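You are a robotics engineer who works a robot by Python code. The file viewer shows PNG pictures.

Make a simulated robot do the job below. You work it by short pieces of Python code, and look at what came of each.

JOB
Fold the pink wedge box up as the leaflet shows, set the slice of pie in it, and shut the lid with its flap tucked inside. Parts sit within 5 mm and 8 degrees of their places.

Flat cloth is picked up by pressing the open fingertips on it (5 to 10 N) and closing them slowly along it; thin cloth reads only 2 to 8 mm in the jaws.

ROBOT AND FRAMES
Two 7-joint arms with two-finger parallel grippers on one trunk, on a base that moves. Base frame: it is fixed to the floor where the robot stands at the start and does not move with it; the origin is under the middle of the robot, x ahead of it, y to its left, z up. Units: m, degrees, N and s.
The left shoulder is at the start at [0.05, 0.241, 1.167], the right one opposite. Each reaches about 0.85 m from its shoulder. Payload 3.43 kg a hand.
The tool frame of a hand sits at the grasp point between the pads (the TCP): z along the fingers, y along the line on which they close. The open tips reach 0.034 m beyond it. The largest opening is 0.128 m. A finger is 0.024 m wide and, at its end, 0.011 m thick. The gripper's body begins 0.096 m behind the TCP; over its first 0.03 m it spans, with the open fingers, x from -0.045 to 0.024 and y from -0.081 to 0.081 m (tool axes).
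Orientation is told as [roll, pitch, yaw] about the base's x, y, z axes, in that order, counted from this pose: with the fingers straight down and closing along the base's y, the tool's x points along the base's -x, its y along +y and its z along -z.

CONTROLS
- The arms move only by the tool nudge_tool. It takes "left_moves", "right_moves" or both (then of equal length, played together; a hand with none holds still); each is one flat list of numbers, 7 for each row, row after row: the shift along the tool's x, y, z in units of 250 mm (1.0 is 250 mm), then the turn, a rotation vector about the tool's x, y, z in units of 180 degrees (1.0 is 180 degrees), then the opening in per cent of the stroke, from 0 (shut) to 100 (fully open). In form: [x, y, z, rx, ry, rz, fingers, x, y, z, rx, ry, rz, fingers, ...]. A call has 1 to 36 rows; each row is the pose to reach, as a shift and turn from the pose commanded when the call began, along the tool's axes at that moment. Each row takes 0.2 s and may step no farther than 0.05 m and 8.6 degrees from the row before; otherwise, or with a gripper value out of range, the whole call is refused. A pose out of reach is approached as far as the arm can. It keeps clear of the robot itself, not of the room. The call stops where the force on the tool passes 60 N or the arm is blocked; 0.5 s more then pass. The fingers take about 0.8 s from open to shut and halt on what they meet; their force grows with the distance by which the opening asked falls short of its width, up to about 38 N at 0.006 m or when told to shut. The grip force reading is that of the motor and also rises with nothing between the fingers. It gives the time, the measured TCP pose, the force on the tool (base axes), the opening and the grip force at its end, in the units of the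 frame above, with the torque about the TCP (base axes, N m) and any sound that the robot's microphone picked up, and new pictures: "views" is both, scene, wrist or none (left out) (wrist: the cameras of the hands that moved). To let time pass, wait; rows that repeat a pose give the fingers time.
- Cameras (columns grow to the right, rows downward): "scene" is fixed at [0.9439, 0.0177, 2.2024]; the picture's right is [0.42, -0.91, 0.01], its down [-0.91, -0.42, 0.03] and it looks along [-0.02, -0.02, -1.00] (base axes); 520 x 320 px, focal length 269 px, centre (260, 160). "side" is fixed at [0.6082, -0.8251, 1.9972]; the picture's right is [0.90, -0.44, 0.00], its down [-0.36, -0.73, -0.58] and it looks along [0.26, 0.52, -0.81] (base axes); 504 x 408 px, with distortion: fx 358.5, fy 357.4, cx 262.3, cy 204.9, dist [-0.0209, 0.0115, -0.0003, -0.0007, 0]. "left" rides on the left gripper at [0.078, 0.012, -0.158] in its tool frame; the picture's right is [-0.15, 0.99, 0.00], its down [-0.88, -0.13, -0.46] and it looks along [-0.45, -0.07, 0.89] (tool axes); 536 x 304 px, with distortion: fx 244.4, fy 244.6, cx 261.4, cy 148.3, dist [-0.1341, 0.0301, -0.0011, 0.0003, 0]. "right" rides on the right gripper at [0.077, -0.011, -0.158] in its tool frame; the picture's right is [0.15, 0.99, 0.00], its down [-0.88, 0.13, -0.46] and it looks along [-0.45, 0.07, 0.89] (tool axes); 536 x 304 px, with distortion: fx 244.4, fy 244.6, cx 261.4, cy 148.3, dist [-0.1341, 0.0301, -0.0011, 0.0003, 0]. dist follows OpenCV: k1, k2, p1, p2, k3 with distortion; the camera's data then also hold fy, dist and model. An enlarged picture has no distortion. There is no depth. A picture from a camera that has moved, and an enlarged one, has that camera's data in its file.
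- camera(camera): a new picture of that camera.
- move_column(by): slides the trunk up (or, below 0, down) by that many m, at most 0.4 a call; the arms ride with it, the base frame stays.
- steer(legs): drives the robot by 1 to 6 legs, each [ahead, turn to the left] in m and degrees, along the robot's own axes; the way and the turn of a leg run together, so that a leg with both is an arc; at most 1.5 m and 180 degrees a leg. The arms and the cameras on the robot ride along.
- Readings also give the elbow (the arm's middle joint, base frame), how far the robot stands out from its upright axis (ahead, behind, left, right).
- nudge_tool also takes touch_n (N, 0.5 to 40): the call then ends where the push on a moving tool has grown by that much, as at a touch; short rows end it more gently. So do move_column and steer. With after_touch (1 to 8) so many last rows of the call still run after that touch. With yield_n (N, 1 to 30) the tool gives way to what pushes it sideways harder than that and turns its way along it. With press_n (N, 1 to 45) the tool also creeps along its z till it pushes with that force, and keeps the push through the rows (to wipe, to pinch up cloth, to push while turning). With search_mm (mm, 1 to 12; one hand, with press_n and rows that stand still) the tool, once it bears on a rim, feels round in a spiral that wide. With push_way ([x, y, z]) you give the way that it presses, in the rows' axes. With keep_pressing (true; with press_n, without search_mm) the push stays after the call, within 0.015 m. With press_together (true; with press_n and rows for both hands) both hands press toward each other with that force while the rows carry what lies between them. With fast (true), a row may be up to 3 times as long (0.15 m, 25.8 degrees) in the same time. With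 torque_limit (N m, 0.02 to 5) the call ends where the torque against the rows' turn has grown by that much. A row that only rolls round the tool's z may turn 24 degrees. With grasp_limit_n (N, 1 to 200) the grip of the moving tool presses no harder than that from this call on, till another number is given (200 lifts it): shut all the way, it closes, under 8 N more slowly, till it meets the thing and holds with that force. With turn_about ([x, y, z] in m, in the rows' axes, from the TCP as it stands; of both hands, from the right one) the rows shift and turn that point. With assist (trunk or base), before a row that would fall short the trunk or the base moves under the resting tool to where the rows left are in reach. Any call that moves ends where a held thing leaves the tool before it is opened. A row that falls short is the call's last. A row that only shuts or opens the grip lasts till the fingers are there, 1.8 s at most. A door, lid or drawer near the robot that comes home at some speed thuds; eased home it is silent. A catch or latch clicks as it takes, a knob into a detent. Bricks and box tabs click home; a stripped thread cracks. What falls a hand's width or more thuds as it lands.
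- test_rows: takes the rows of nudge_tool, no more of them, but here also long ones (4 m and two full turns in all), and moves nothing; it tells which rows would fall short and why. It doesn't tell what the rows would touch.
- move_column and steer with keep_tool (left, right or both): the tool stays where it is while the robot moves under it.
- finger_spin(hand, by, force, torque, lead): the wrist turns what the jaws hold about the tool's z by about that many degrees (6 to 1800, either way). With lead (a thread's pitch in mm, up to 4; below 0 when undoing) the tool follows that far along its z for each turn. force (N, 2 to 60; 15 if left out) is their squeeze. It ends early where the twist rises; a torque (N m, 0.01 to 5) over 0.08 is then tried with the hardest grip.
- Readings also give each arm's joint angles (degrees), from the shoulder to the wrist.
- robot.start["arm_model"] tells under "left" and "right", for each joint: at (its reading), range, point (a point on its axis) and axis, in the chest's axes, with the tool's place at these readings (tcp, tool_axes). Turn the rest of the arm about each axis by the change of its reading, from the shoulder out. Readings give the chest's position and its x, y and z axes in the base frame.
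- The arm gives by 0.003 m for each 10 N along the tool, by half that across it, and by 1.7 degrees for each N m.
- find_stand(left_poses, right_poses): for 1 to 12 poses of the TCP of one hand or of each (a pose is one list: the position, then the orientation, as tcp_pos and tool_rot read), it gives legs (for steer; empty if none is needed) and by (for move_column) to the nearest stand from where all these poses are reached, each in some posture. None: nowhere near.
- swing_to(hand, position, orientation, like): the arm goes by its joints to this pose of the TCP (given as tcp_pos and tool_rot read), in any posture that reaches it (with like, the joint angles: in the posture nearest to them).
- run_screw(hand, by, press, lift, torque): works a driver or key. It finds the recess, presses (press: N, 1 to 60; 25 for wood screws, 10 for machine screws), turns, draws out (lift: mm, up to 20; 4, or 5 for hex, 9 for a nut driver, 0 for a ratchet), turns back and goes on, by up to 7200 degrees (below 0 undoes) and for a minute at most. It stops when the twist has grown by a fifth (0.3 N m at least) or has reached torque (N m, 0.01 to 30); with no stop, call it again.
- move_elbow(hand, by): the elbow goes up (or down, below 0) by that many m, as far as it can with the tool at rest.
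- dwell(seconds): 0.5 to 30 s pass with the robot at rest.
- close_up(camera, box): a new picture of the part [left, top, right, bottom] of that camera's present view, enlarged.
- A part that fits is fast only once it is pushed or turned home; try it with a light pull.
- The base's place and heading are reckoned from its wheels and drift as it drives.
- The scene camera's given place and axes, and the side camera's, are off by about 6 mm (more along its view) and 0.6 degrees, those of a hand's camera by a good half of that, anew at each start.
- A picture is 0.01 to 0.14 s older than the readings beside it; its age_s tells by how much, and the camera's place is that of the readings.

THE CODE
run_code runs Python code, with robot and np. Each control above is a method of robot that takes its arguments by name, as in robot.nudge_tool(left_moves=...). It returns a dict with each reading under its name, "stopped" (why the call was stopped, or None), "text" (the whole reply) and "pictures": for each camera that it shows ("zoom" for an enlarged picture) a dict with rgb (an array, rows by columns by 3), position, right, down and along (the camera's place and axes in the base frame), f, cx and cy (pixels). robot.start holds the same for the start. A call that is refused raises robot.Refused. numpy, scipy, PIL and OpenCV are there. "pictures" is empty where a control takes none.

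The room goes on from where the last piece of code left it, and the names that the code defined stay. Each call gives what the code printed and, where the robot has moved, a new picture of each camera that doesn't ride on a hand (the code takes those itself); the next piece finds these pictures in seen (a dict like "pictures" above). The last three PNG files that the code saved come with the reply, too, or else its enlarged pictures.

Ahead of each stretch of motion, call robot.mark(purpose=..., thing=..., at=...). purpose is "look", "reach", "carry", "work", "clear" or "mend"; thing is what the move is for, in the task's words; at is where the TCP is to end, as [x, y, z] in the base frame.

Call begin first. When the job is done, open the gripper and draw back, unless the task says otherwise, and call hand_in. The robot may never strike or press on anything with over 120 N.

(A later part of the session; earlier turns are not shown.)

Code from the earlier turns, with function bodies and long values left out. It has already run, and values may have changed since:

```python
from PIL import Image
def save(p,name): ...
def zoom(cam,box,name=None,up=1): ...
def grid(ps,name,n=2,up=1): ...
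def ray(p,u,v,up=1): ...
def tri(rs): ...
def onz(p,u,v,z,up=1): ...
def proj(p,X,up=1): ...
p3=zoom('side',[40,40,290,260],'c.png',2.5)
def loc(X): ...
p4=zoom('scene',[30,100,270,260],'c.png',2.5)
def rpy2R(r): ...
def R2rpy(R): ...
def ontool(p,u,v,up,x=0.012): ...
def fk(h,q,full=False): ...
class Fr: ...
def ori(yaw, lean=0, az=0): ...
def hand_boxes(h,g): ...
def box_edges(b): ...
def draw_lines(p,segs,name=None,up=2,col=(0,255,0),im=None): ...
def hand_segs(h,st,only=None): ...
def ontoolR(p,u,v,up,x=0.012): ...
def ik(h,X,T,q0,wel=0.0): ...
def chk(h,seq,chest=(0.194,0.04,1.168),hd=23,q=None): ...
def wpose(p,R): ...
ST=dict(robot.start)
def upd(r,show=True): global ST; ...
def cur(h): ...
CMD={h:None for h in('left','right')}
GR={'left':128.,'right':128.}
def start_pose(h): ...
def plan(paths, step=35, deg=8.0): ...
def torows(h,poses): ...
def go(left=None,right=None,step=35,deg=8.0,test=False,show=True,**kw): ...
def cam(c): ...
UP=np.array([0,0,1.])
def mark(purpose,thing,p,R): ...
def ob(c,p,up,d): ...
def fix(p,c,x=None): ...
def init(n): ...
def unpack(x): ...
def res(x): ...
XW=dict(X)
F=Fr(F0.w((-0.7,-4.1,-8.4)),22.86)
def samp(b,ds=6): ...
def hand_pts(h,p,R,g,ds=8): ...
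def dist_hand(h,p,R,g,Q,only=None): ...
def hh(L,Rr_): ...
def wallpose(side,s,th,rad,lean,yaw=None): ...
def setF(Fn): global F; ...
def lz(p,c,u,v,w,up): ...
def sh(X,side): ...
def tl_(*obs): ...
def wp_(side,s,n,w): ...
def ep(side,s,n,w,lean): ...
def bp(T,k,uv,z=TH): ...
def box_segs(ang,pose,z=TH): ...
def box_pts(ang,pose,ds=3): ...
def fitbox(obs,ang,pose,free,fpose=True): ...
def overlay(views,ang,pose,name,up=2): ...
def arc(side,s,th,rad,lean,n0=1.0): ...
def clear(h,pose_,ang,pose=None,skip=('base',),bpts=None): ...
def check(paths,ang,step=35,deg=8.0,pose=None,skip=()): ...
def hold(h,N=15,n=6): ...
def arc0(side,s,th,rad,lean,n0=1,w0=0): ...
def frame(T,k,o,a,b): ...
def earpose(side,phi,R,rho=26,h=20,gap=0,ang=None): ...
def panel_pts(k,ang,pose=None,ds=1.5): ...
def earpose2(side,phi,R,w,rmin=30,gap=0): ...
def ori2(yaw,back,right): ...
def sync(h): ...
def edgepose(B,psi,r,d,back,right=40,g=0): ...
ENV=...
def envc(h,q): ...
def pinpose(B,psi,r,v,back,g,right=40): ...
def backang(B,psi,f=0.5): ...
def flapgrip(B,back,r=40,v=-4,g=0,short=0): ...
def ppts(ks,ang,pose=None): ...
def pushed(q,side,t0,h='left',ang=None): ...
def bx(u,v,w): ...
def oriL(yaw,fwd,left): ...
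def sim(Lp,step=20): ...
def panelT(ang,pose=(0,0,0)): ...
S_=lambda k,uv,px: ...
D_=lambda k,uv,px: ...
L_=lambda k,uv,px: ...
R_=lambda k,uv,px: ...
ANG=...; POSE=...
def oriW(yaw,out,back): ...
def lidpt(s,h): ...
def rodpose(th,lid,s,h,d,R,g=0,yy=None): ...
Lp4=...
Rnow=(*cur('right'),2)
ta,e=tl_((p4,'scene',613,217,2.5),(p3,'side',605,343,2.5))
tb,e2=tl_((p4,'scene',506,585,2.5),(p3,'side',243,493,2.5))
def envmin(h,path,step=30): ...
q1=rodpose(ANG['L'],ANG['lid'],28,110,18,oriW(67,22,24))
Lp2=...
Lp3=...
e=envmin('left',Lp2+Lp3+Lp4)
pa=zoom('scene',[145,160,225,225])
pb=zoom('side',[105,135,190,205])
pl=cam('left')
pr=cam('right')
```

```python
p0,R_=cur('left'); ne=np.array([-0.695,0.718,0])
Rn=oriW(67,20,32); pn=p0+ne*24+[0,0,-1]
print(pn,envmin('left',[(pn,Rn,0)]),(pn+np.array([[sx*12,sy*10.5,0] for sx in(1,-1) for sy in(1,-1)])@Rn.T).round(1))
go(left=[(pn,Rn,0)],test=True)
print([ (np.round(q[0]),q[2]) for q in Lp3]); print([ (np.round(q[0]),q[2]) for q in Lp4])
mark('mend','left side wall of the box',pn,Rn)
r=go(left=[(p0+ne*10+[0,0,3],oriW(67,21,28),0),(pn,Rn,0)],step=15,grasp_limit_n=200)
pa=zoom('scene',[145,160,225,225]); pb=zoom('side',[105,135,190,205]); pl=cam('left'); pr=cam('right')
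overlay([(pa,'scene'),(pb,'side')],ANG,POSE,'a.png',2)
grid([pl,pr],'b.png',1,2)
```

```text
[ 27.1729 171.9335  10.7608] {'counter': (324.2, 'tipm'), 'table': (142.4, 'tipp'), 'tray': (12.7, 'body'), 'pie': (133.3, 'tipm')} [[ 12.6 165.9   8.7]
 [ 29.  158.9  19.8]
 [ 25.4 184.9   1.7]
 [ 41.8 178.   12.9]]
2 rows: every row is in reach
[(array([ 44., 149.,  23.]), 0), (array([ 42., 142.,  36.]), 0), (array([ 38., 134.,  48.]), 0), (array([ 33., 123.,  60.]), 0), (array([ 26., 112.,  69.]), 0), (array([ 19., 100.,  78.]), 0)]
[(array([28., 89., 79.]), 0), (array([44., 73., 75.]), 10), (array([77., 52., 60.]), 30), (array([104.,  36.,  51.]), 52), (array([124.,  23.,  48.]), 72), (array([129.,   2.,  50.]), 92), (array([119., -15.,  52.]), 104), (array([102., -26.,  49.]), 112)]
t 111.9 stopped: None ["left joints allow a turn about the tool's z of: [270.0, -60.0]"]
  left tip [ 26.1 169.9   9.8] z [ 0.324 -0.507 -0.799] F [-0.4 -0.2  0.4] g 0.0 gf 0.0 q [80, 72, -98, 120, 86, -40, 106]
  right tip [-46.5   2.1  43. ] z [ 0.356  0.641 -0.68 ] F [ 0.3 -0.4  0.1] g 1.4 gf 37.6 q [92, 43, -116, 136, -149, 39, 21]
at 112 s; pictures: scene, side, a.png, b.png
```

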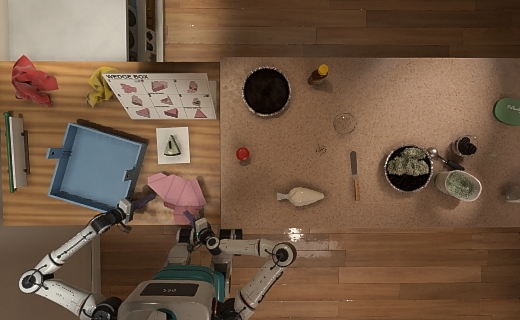

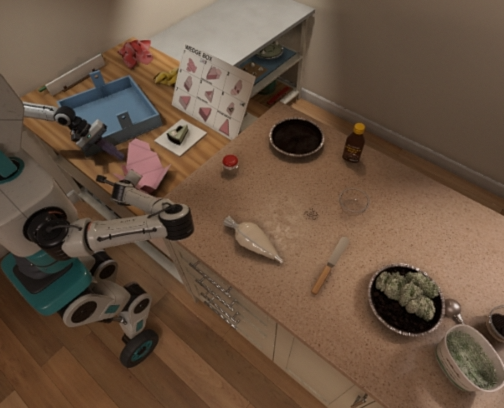

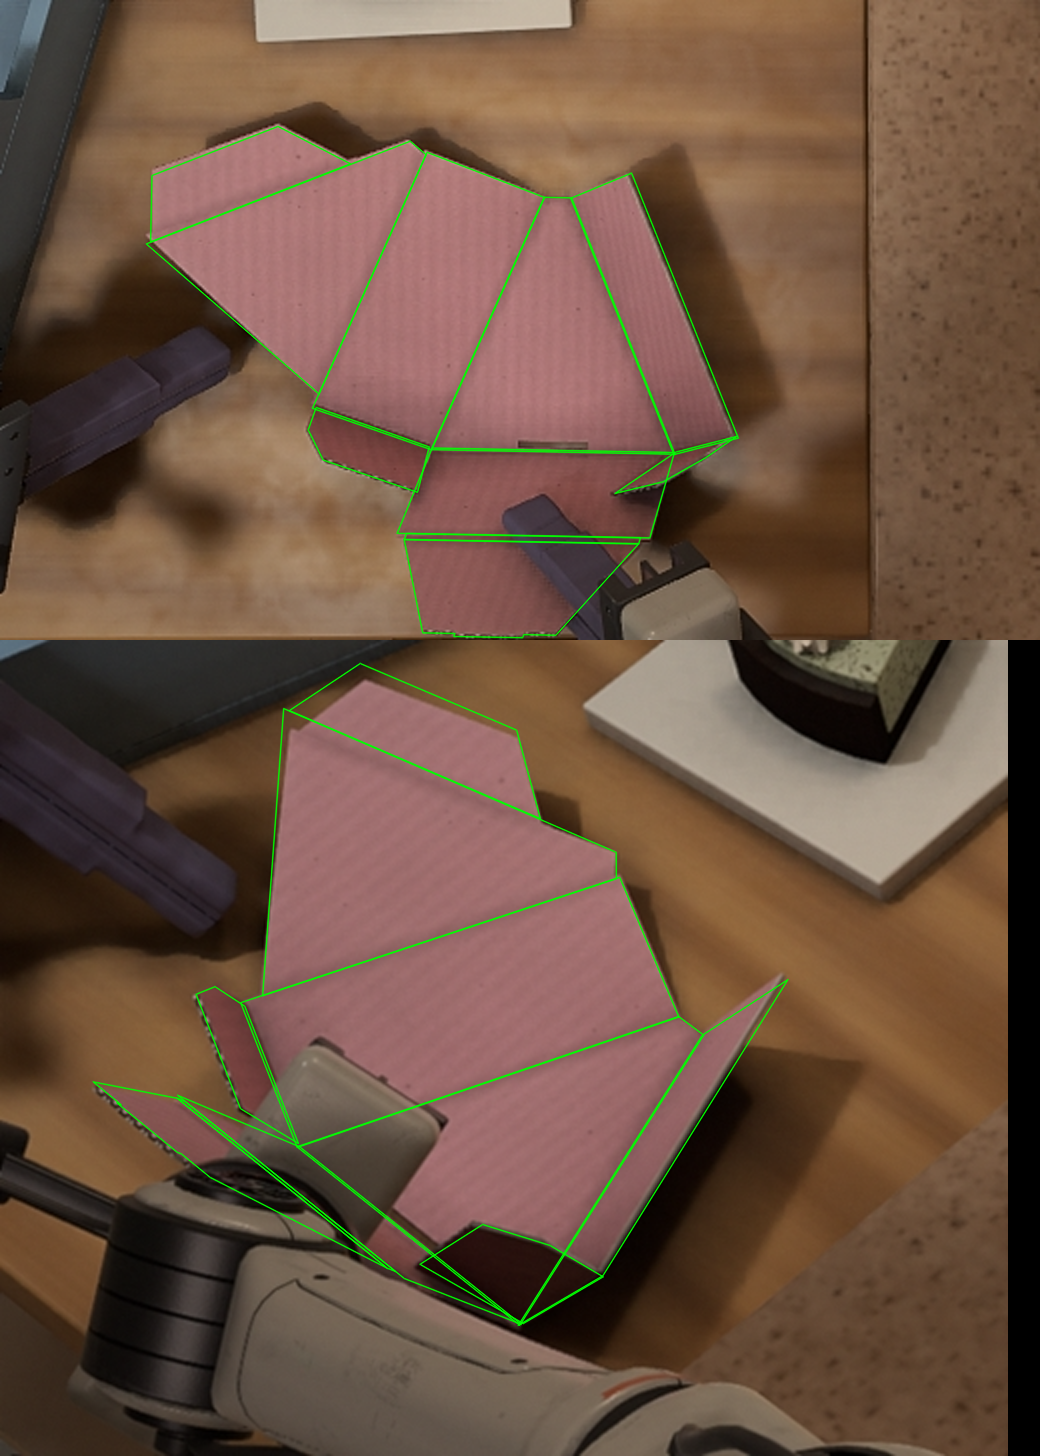

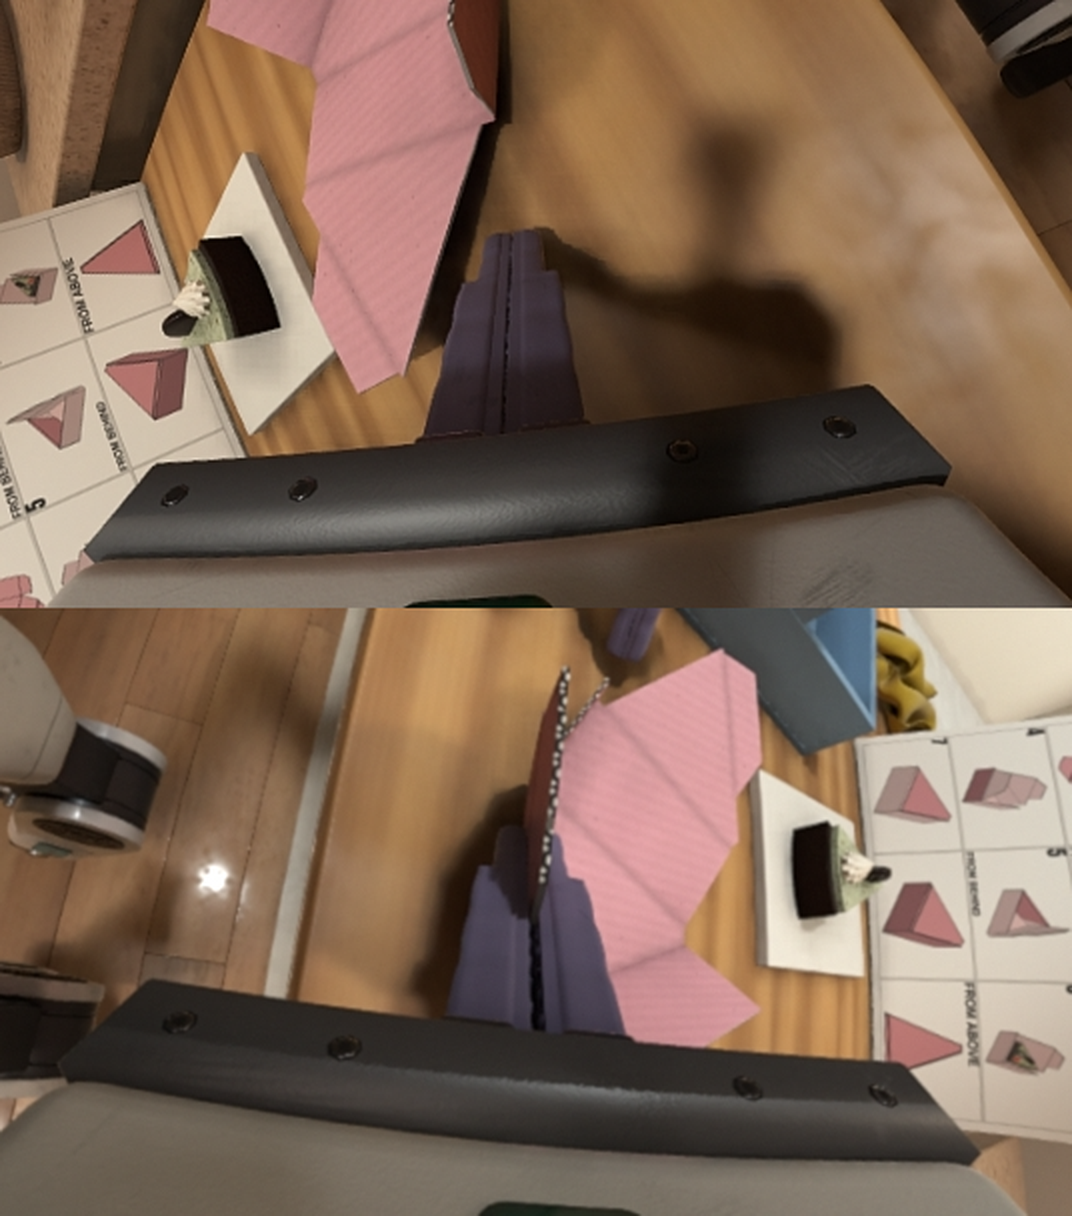

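```python
A,_=fitbox([(pb,'side',2,'lid',(113,195),np.array([291,731-640])),(pa,'scene',2,'lid',(113,195),np.array([146,236])),(pl,'left',2,'lid',(113,195),np.array([405,376])),(pr,'right',2,'lid',(113,195),np.array([722,649-608])),(pl,'left',2,'L',(154.2,64.2),np.array([306,180])),(pb,'side',2,'L',(154.2,64.2),np.array([619,878-640]))],ANG,POSE,['lid'],False)
ANG=A
T=panelT(ANG,POSE)
print(bp(T,'lid',lidpt(28,110),0))
q1=rodpose(ANG['L'],ANG['lid'],28,110,13,Rn); print(q1[0])
print([ (np.round(q[0]),np.round(q[1][:,2],2),np.round(q[1][:,1],2)) for q in Lp3+Lp4])
L1=[(np.array([q1[0][0],q1[0][1],max(q1[0][2],11)]),Rn,0,20)]
sim(L1+Lp3+Lp4)
```

```text
{'R': 45.4, 'L': 16.8, 'eL': 72.2, 'eR': 82.5, 'B': 60.4, 'strip': 0.0, 'in': 0.0, 'lid': -4.2, 'flap': -7.9, 'pitch': 1.1} [-22.    2.3   0.3] res 2.6
[ 45.1033 151.6789  29.5475]
[ 48.1973 157.056    8.5531]
[(array([ 44., 149.,  23.]), array([ 0.2 , -0.49, -0.85]), array([-0.84,  0.36, -0.41])), (array([ 42., 142.,  36.]), array([ 0.2 , -0.49, -0.85]), array([-0.84,  0.36, -0.41])), (array([ 38., 134.,  48.]), array([ 0.18, -0.5 , -0.85]), array([-0.85,  0.36, -0.39])), (array([ 33., 123.,  60.]), array([ 0.14, -0.5 , -0.85]), array([-0.86,  0.36, -0.36])), (array([ 26., 112.,  69.]), array([ 0.08, -0.49, -0.87]), array([-0.88,  0.37, -0.29])), (array([ 19., 100.,  78.]), array([ 0.01, -0.46, -0.89]), array([-0.9 ,  0.38, -0.21])), (array([28., 89., 79.]), array([-0.07, -0.41, -0.91]), array([-0.92,  0.39, -0.11])), (array([44., 73., 75.]), array([-0.14, -0.33, -0.93]), array([-0.92,  0.39, -0.  ])), (array([77., 52., 60.]), array([-0.12, -0.28, -0.95]), array([-0.92,  0.39, -0.  ])), (array([104.,  36.,  51.]), array([-0.1 , -0.24, -0.97]), array([-0.92,  0.39, -0.  ])), (array([124.,  23.,  48.]), array([-0.12, -0.19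, -0.97]), array([-0.87,  0.5 ,  0.01])), (array([129.,   2.,  50.]), array([-0.12, -0.16, -0.98]), array([-0.65,  0.76, -0.04])), (array([119., -15.,  52.]), array([-0.12, -0.12, -0.99]), array([-0.35,  0.93, -0.07])), (array([102., -26.,  49.]), array([-0.14, -0.05, -0.99]), array([-0.01,  1.  , -0.05]))]
[ 38. 164.  11.] 0 L 17 (8.5, 'tipm') R 45 (171.8, 'tipm') (165.2, 'tipp', 'tipm')
[ 48. 157.  11.] 0 L 18 (0.5, 'tipm') R 45 (161.0, 'tipm') (164.3, 'tipp', 'tipm')
[ 46. 153.  17.] 0 L 23 (1.1, 'tipm') R 45 (158.5, 'tipm') (158.7, 'tipp', 'tipm')
[ 44. 149.  23.] 0 L 27 (0.4, 'tipm') R 45 (156.4, 'tipm') (152.9, 'tipp', 'tipp')
[ 42. 142.  36.] 0 L 35 (0.3, 'tipm') R 45 (154.5, 'tipm') (143.5, 'tipp', 'tipp')
[ 38. 134.  48.] 0 L 43 (0.3, 'tipm') R 45 (152.5, 'tipm') (133.1, 'tipp', 'tipp')
[ 33. 123.  60.] 0 L 52 (1.3, 'tipm') R 45 (150.0, 'tipm') (121.5, 'tipp', 'tipp')
[ 26. 112.  69.] 0 L 60 (1.3, 'tipm') R 45 (147.3, 'tipm') (110.0, 'tipp', 'tipp')
[ 19. 100.  78.] 0 L 68 (0.5, 'tipm') R 45 (143.9, 'tipm') (97.9, 'tipp', 'tipp')
[28. 89. 79.] 0 L 72 (0.3, 'tipm') R 45 (132.7, 'tipm') (94.0, 'tipp', 'tipp')
[36. 81. 77.] 5 L 74 (0.7, 'tipm') R 45 (121.5, 'tipm') (92.2, 'tipp', 'tipp')
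[44. 73. 75.] 10 L 76 (0.7, 'tipm') R 45 (110.4, 'tipm') (91.4, 'tipp', 'tipp')
[55. 66. 70.] 17 L 77 (0.6, 'finm') R 45 (97.7, 'tipm') (92.6, 'tipp', 'tipp')
[66. 59. 65.] 23 L 78 (0.3, 'finm') R 45 (85.0, 'tipm') (95.1, 'tipp', 'tipp')
[77. 52. 60.] 30 L 80 (2.2, 'finm') R 45 (72.3, 'tipm') (98.7, 'tipp', 'tipp')
[90. 44. 56.] 41 L 80 (1.5, 'tipm') R 45 (59.3, 'tipm') (104.1, 'tipp', 'tipp')
[104.  36.  51.] 52 L 81 (0.7, 'finp') R 45 (51.0, 'tipm') (109.9, 'tipp', 'tipp')
[114.  30.  50.] 62 L 82 (1.3, 'finp') R 45 (46.5, 'tipm') (114.5, 'tipp', 'tipp')
[124.  23.  48.] 72 L 83 (2.3, 'finp') R 45 (44.2, 'tipm') (119.8, 'tipp', 'tipp')
[126.  16.  49.] 79 L 83 (0.6, 'finp') R 45 (37.2, 'tipm') (120.3, 'tipp', 'tipp')
[127.   9.  49.] 85 L 84 (2.0, 'finp') R 45 (30.2, 'tipm') (122.0, 'tipp', 'tipp')
[129.   2.  50.] 92 L 84 (1.6, 'finp') R 45 (25.2, 'tipm') (122.1, 'body', 'cam')
[125.  -4.  50.] 96 L 84 (0.5, 'finp') R 45 (19.6, 'tipm') (118.3, 'body', 'cam')
[122. -10.  51.] 100 L 85 (2.0, 'finp') R 45 (19.8, 'tipm') (115.3, 'body', 'cam')
[119. -15.  52.] 104 L 85 (1.0, 'finp') R 45 (23.9, 'tipm') (111.3, 'body', 'cam')
[113. -19.  51.] 107 L 85 (0.2, 'finp') R 45 (23.8, 'tipm') (105.5, 'body', 'cam')
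[108. -22.  50.] 109 L 86 (1.3, 'finp') R 45 (22.9, 'tipm') (100.5, 'body', 'cam')
[102. -26.  49.] 112 L 87 (1.9, 'finp') R 45 (21.3, 'tipm') (96.7, 'body', 'cam')
at 112 s; pictures: none, as the robot has not moved
```

```python
Lq=[(np.array([49,155.5,11]),Rn,0,20),(np.array([46.5,149,25]),oriW(67,21,30),0),(np.array([43.5,141,38]),oriW(67,22,27),0)]+[(q[0]+[0.5,0,2],q[1],0) for q in Lp3[2:]]
print(envmin('left',Lq)); go(left=Lq,test=True)
mark('work','left side wall of the box',Lq[-1][0],Lq[-1][1])
r=go(left=Lq,step=20)
pa=zoom('scene',[145,160,225,225]); pb=zoom('side',[105,125,190,195]); pl=cam('left'); pr=cam('right')
overlay([(pa,'scene'),(pb,'side')],{**ANG,'L':58,'lid':15},POSE,'a.png',2)
grid([pl,pr],'b.png',1,2)
```

```text
{'counter': (259.6, 'tipm'), 'table': (124.6, 'tipp'), 'tray': (17.4, 'body'), 'pie': (119.1, 'tipm')}
8 rows: every row is in reach
t 114.0 stopped: None ["left joints allow a turn about the tool's z of: [290.0, -60.0]"]
  left tip [19.  99.6 80. ] z [ 0.008 -0.464 -0.886] F [ 0.9  0.1 -0.2] g 0.0 gf 0.1 q [91, 52, -93, 107, 107, -66, 115]
  right tip [-46.5   2.1  43. ] z [ 0.356  0.641 -0.68 ] F [ 0.6 -0.8  0.2] g 1.4 gf 38.0 q [92, 43, -116, 136, -149, 39, 21]
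at 114 s; pictures: scene, side, a.png, b.png
```

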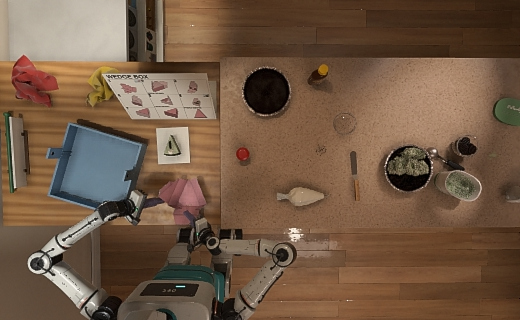

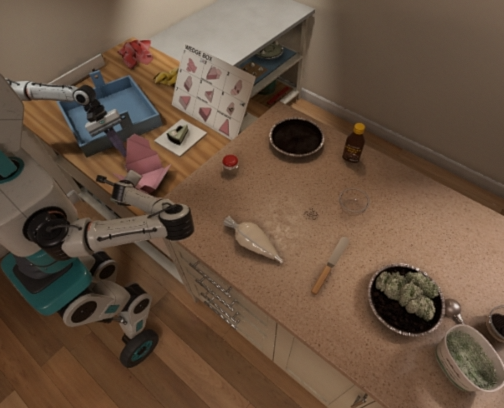

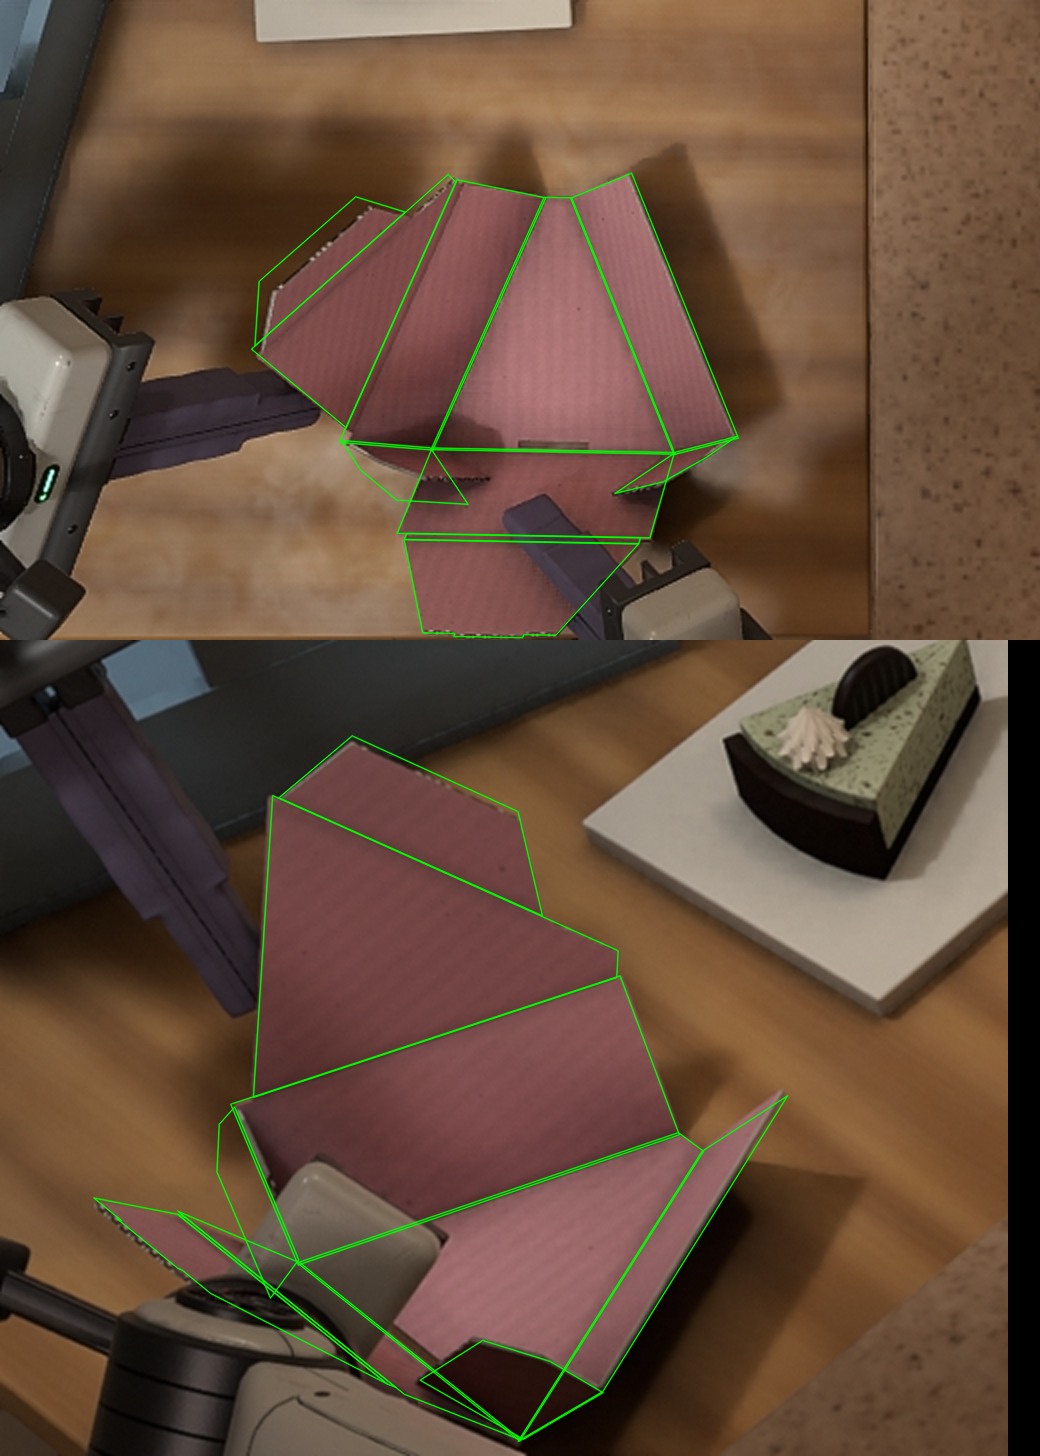

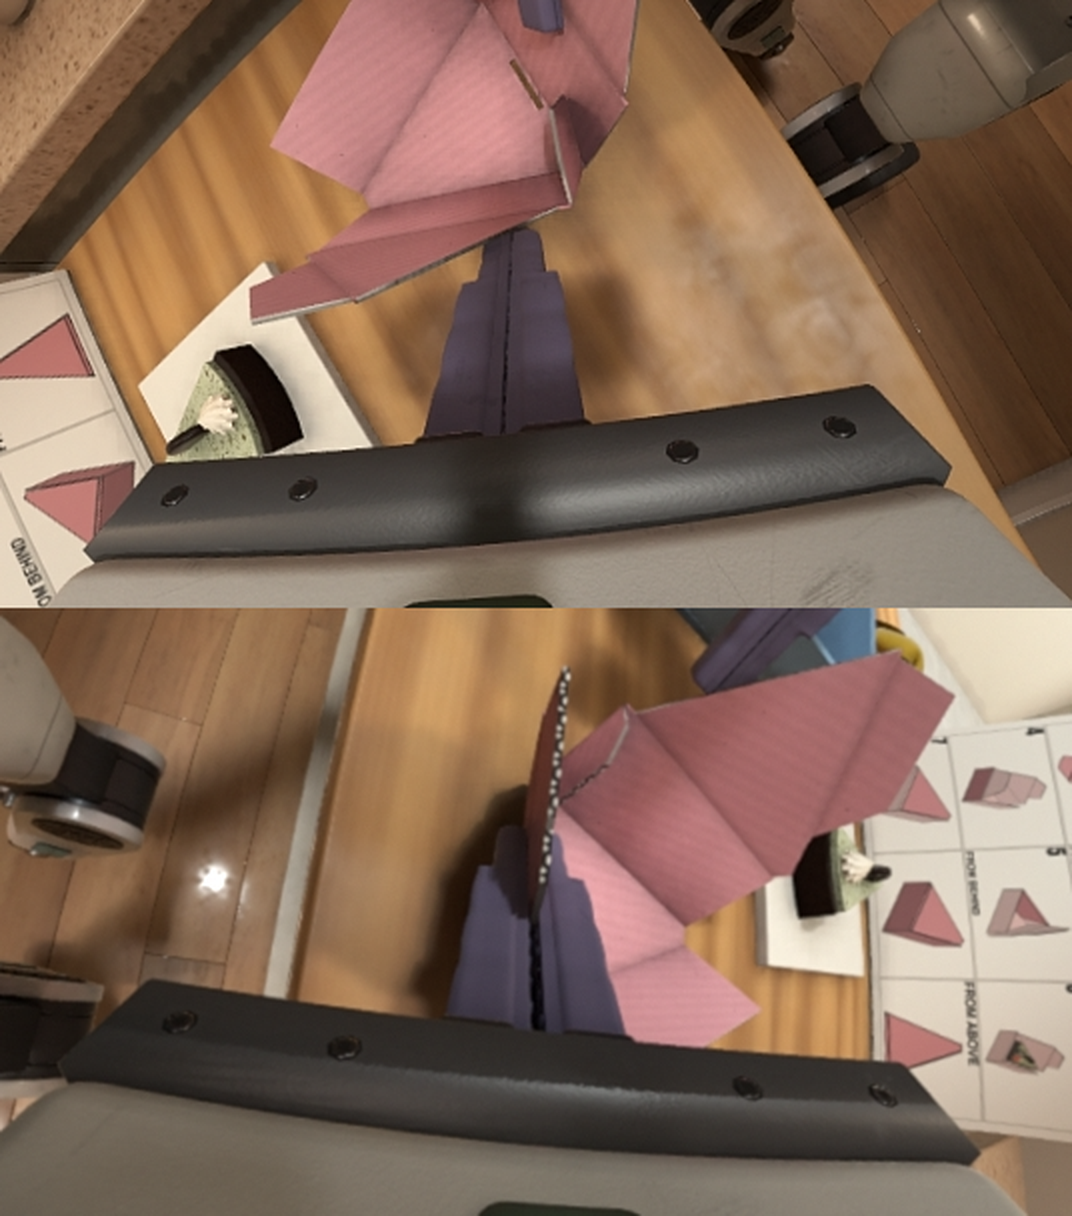

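```python
ANG.update(L=58,lid=15,eL=95,flap=-2)
print(envmin('left',Lp4)); go(left=Lp4,test=True)
mark('work','left side wall of the box',Lp4[-1][0],Lp4[-1][1])
r=go(left=Lp4,step=20)
def look(ang=None,sb=[145,160,225,225],db=[105,125,190,195]):
    global pa,pb,pl,pr
    pa=zoom('scene',sb); pb=zoom('side',db); pl=cam('left'); pr=cam('right')
    if ang is None:
        ims=[np.asarray(Image.fromarray(np.asarray(p['rgb']).astype(np.uint8)).resize((p['rgb'].shape[1]*2,p['rgb'].shape[0]*2),Image.LANCZOS)) for p in(pa,pb)]
        w=max(i.shape[1] for i in ims); Image.fromarray(np.vstack([np.pad(i,((0,0),(0,w-i.shape[1]),(0,0))) for i in ims])).save('a.png')
    else: overlay([(pa,'scene'),(pb,'side')],ang,POSE,'a.png',2)
    grid([pl,pr],'b.png',1,2)
look({**ANG,'L':80,'lid':8,'eL':108})
```

```text
{'counter': (79.6, 'finm'), 'table': (128.4, 'tipp'), 'tray': (94.9, 'blk'), 'pie': (42.5, 'tipm')}
15 rows: every row is in reach
t 118.5 stopped: None ["left joints allow a turn about the tool's z of: [220.0, -120.0]"]
  left tip [102.9 -26.6  50.3] z [-0.136 -0.054 -0.989] F [-0.8 -0.  -1.1] g 112.9 gf 0.1 q [93, 0, -97, 50, 104, -89, 50]
  right tip [-46.6   2.2  43.2] z [ 0.358  0.643 -0.678] F [ 0.1 -0.4  0.1] g 1.4 gf 37.8 q [92, 43, -115, 136, -149, 39, 21]
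at 119 s; pictures: scene, side, a.png, b.png
```

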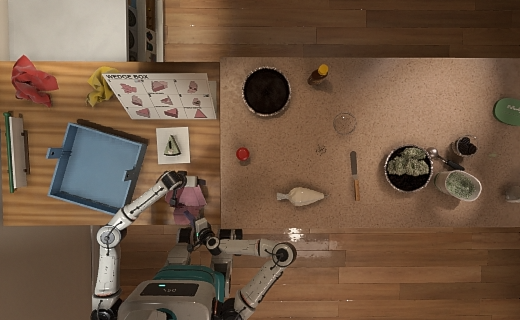

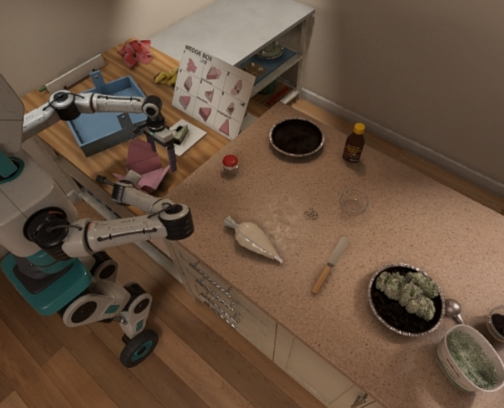

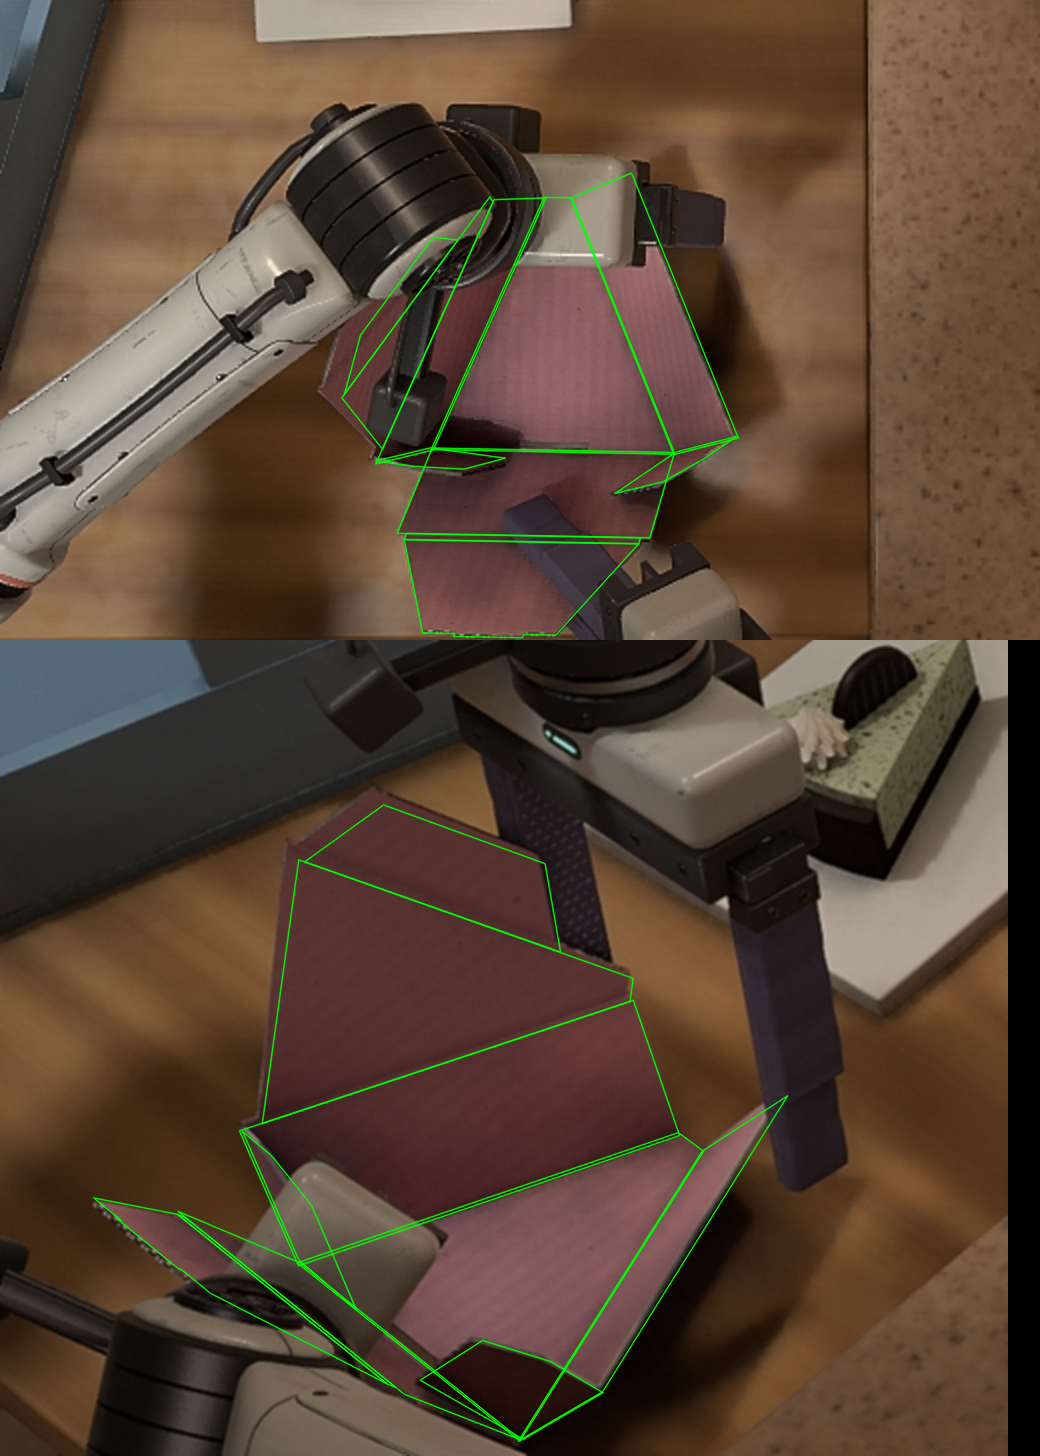

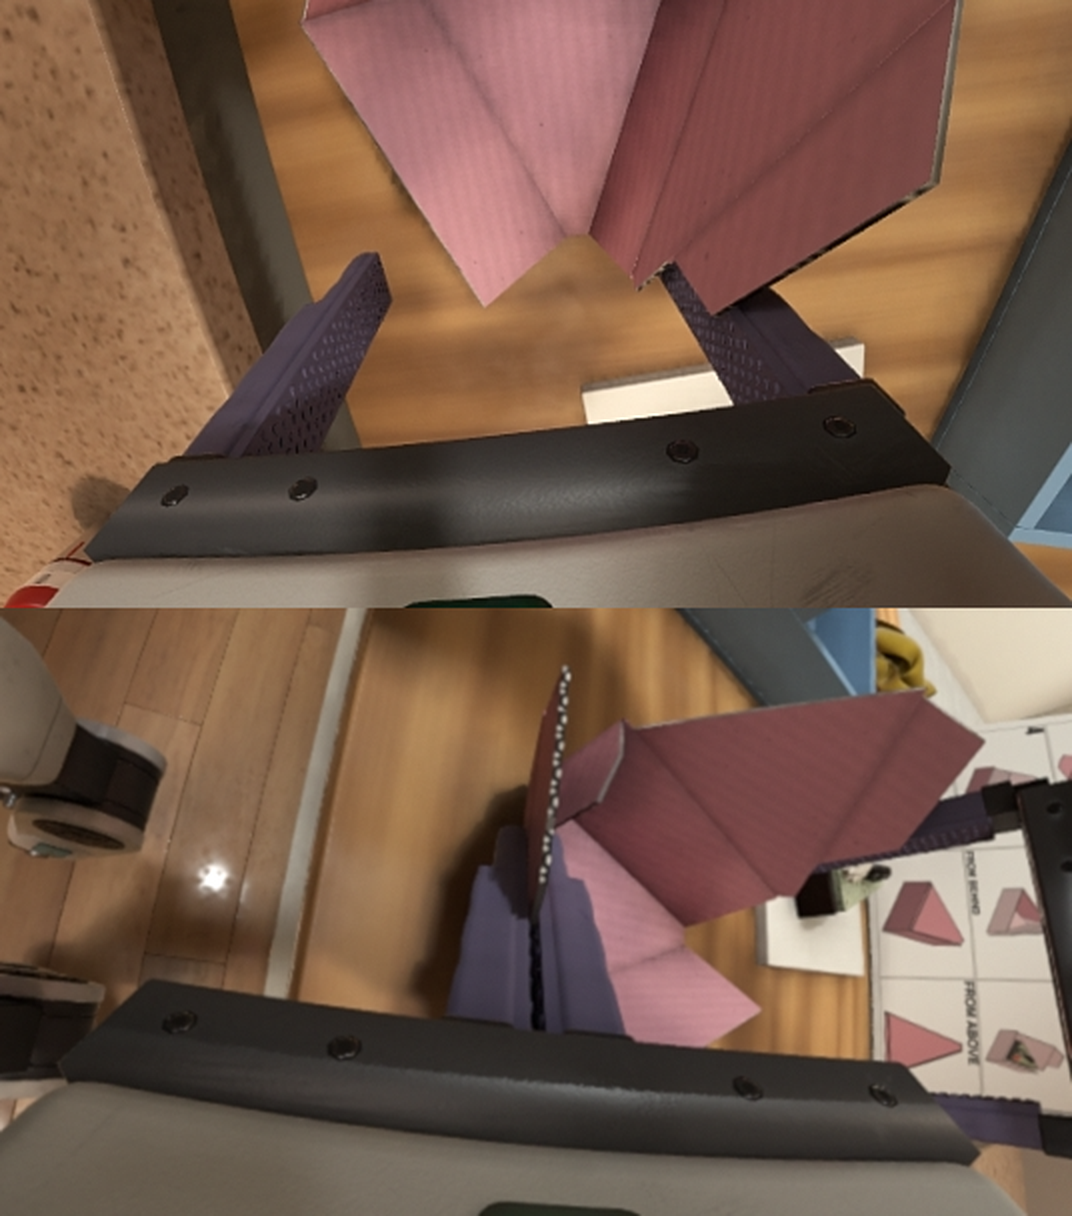

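```python
A,P_=fitbox([(pl,'left',2,'L',(154.2,64.2),np.array([634,276])),(pl,'left',2,'R',(154.4,-64.7),np.array([485,306])),(pl,'left',2,'base',(130,7),np.array([590,233])),(pl,'left',2,'base',(130,-7),np.array([565,234])),(pl,'left',2,'R',(24.4,-119.7),np.array([303,22])),(pl,'left',2,'flap',(146.2,192.1),np.array([937,181])),(pl,'left',2,'flap',(168.9,134.4),np.array([716,312])),(pb,'side',2,'lid',(113,195),np.array([288,841-640])),(pa,'scene',2,'lid',(113,195),np.array([321,391])),(pa,'scene',2,'base',(0,-62),np.array([674,453])),(pb,'side',2,'base',(130,7),np.array([679,1133-640])),(pb,'side',2,'R',(154.4,-64.7),np.array([783,1093-640]))],ANG,POSE,['L','R','lid','flap'],True)
ANG=A
Lg=[(bx(117,-22,40),oriL(0,9,0),120),(bx(120,-18,14),oriL(0,11,0),108),(bx(120,-12,20),oriL(0,11,0),90),(bx(119,-7,30),oriL(0,11,0),74),(bx(119,-2,36),oriL(0,11,0),58),(bx(119,0,34),oriL(0,11,0),46),(bx(119,0,3),oriL(0,11,0),44)]
def sim2(Lp,step=20):
    Rnow=(*cur('right'),GR['right'])
    for q in plan({'left':Lp},step)['left']:
        print(q[0].round(),round(q[2]),'L',*pushed(q,'L',40),'R',*pushed(q,'R',45),hh(q,Rnow))
print(pushed((*cur('left'),113),'L',40))
sim2(Lg); go(left=Lg,test=True)
```

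```text
{'R': 45.9, 'L': 77.0, 'eL': 95.0, 'eR': 82.5, 'B': 60.4, 'strip': 0.0, 'in': 0.0, 'lid': 3.7, 'flap': 8.7, 'pitch': 1.1} [-21.9   0.7   0.5] res 2.3
(40, (15.4, 'tipp'))
[ 95. -19.  40.] 120 L 40 (5.5, 'tipp') R 45 (14.1, 'tipm') (88.3, 'body', 'cam')
[ 97. -17.  27.] 114 L 76 (0.2, 'finp') R 45 (11.0, 'tipm') (85.3, 'body', 'cam')
[ 98. -15.  14.] 108 L 75 (-0.0, 'finp') R 45 (8.1, 'tipm') (84.3, 'body', 'cam')
[98. -9. 20.] 90 L 77 (0.2, 'finp') R 52 (0.1, 'tipm') (89.7, 'body', 'cam')
[97. -4. 30.] 74 L 40 (1.8, 'tipp') R 66 (0.3, 'tipm') (96.5, 'body', 'cam')
[97.  1. 36.] 58 L 40 (8.1, 'tipp') R 45 (1.8, 'tipm') (102.3, 'body', 'cam')
[97.  3. 34.] 46 L 40 (8.8, 'tipp') R 45 (5.5, 'tipm') (102.3, 'body', 'cam')
[97.  3. 18.] 45 L 84 (0.8, 'tipp') R 84 (0.7, 'tipm') (94.8, 'body', 'cam')
[97.  3.  3.] 44 L 86 (0.1, 'body') R 83 (0.3, 'finm') (89.5, 'body', 'cam')
7 rows: every row is in reach
at 119 s; pictures: scene, side
```

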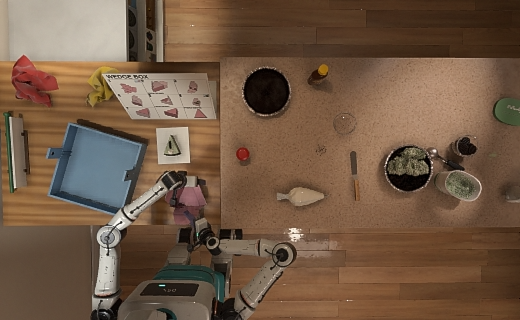

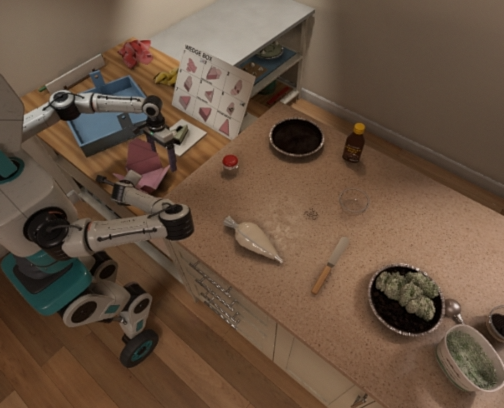

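```python
POSE=(-22.0,1.5,0.4)
Lg=[(bx(119,-24,40),oriL(0,9,1),120),(bx(120,-19,14),oriL(0,11,0),108),(bx(120,-12,20),oriL(0,12,0),90),(bx(119,-7,29),oriL(0,12,0),74),(bx(119,-2,33),oriL(0,12,0),58),(bx(119,0,32),oriL(0,12,0),48)]
go(left=Lg,test=True)
mark('work','right side wall of the box',Lg[-1][0],Lg[-1][1])
r=go(left=Lg,step=10)
look({**ANG,'L':82,'R':80,'eL':110,'eR':110})
```

```text
6 rows: every row is in reach
t 120.8 stopped: None ["left joints allow a turn about the tool's z of: [210.0, -130.0]"]
  left tip [98.6  3.  33.4] z [-0.206 -0.006 -0.978] F [-0.1 -0.6 -0.4] g 48.6 gf 0.2 q [90, 0, -97, 47, 104, -93, 46]
  right tip [-46.8   2.5  43. ] z [ 0.354  0.642 -0.68 ] F [-0.4 -0.9 -0.6] g 1.4 gf 37.9 q [92, 43, -116, 136, -148, 38, 21]
at 121 s; pictures: scene, side, a.png, b.png
```

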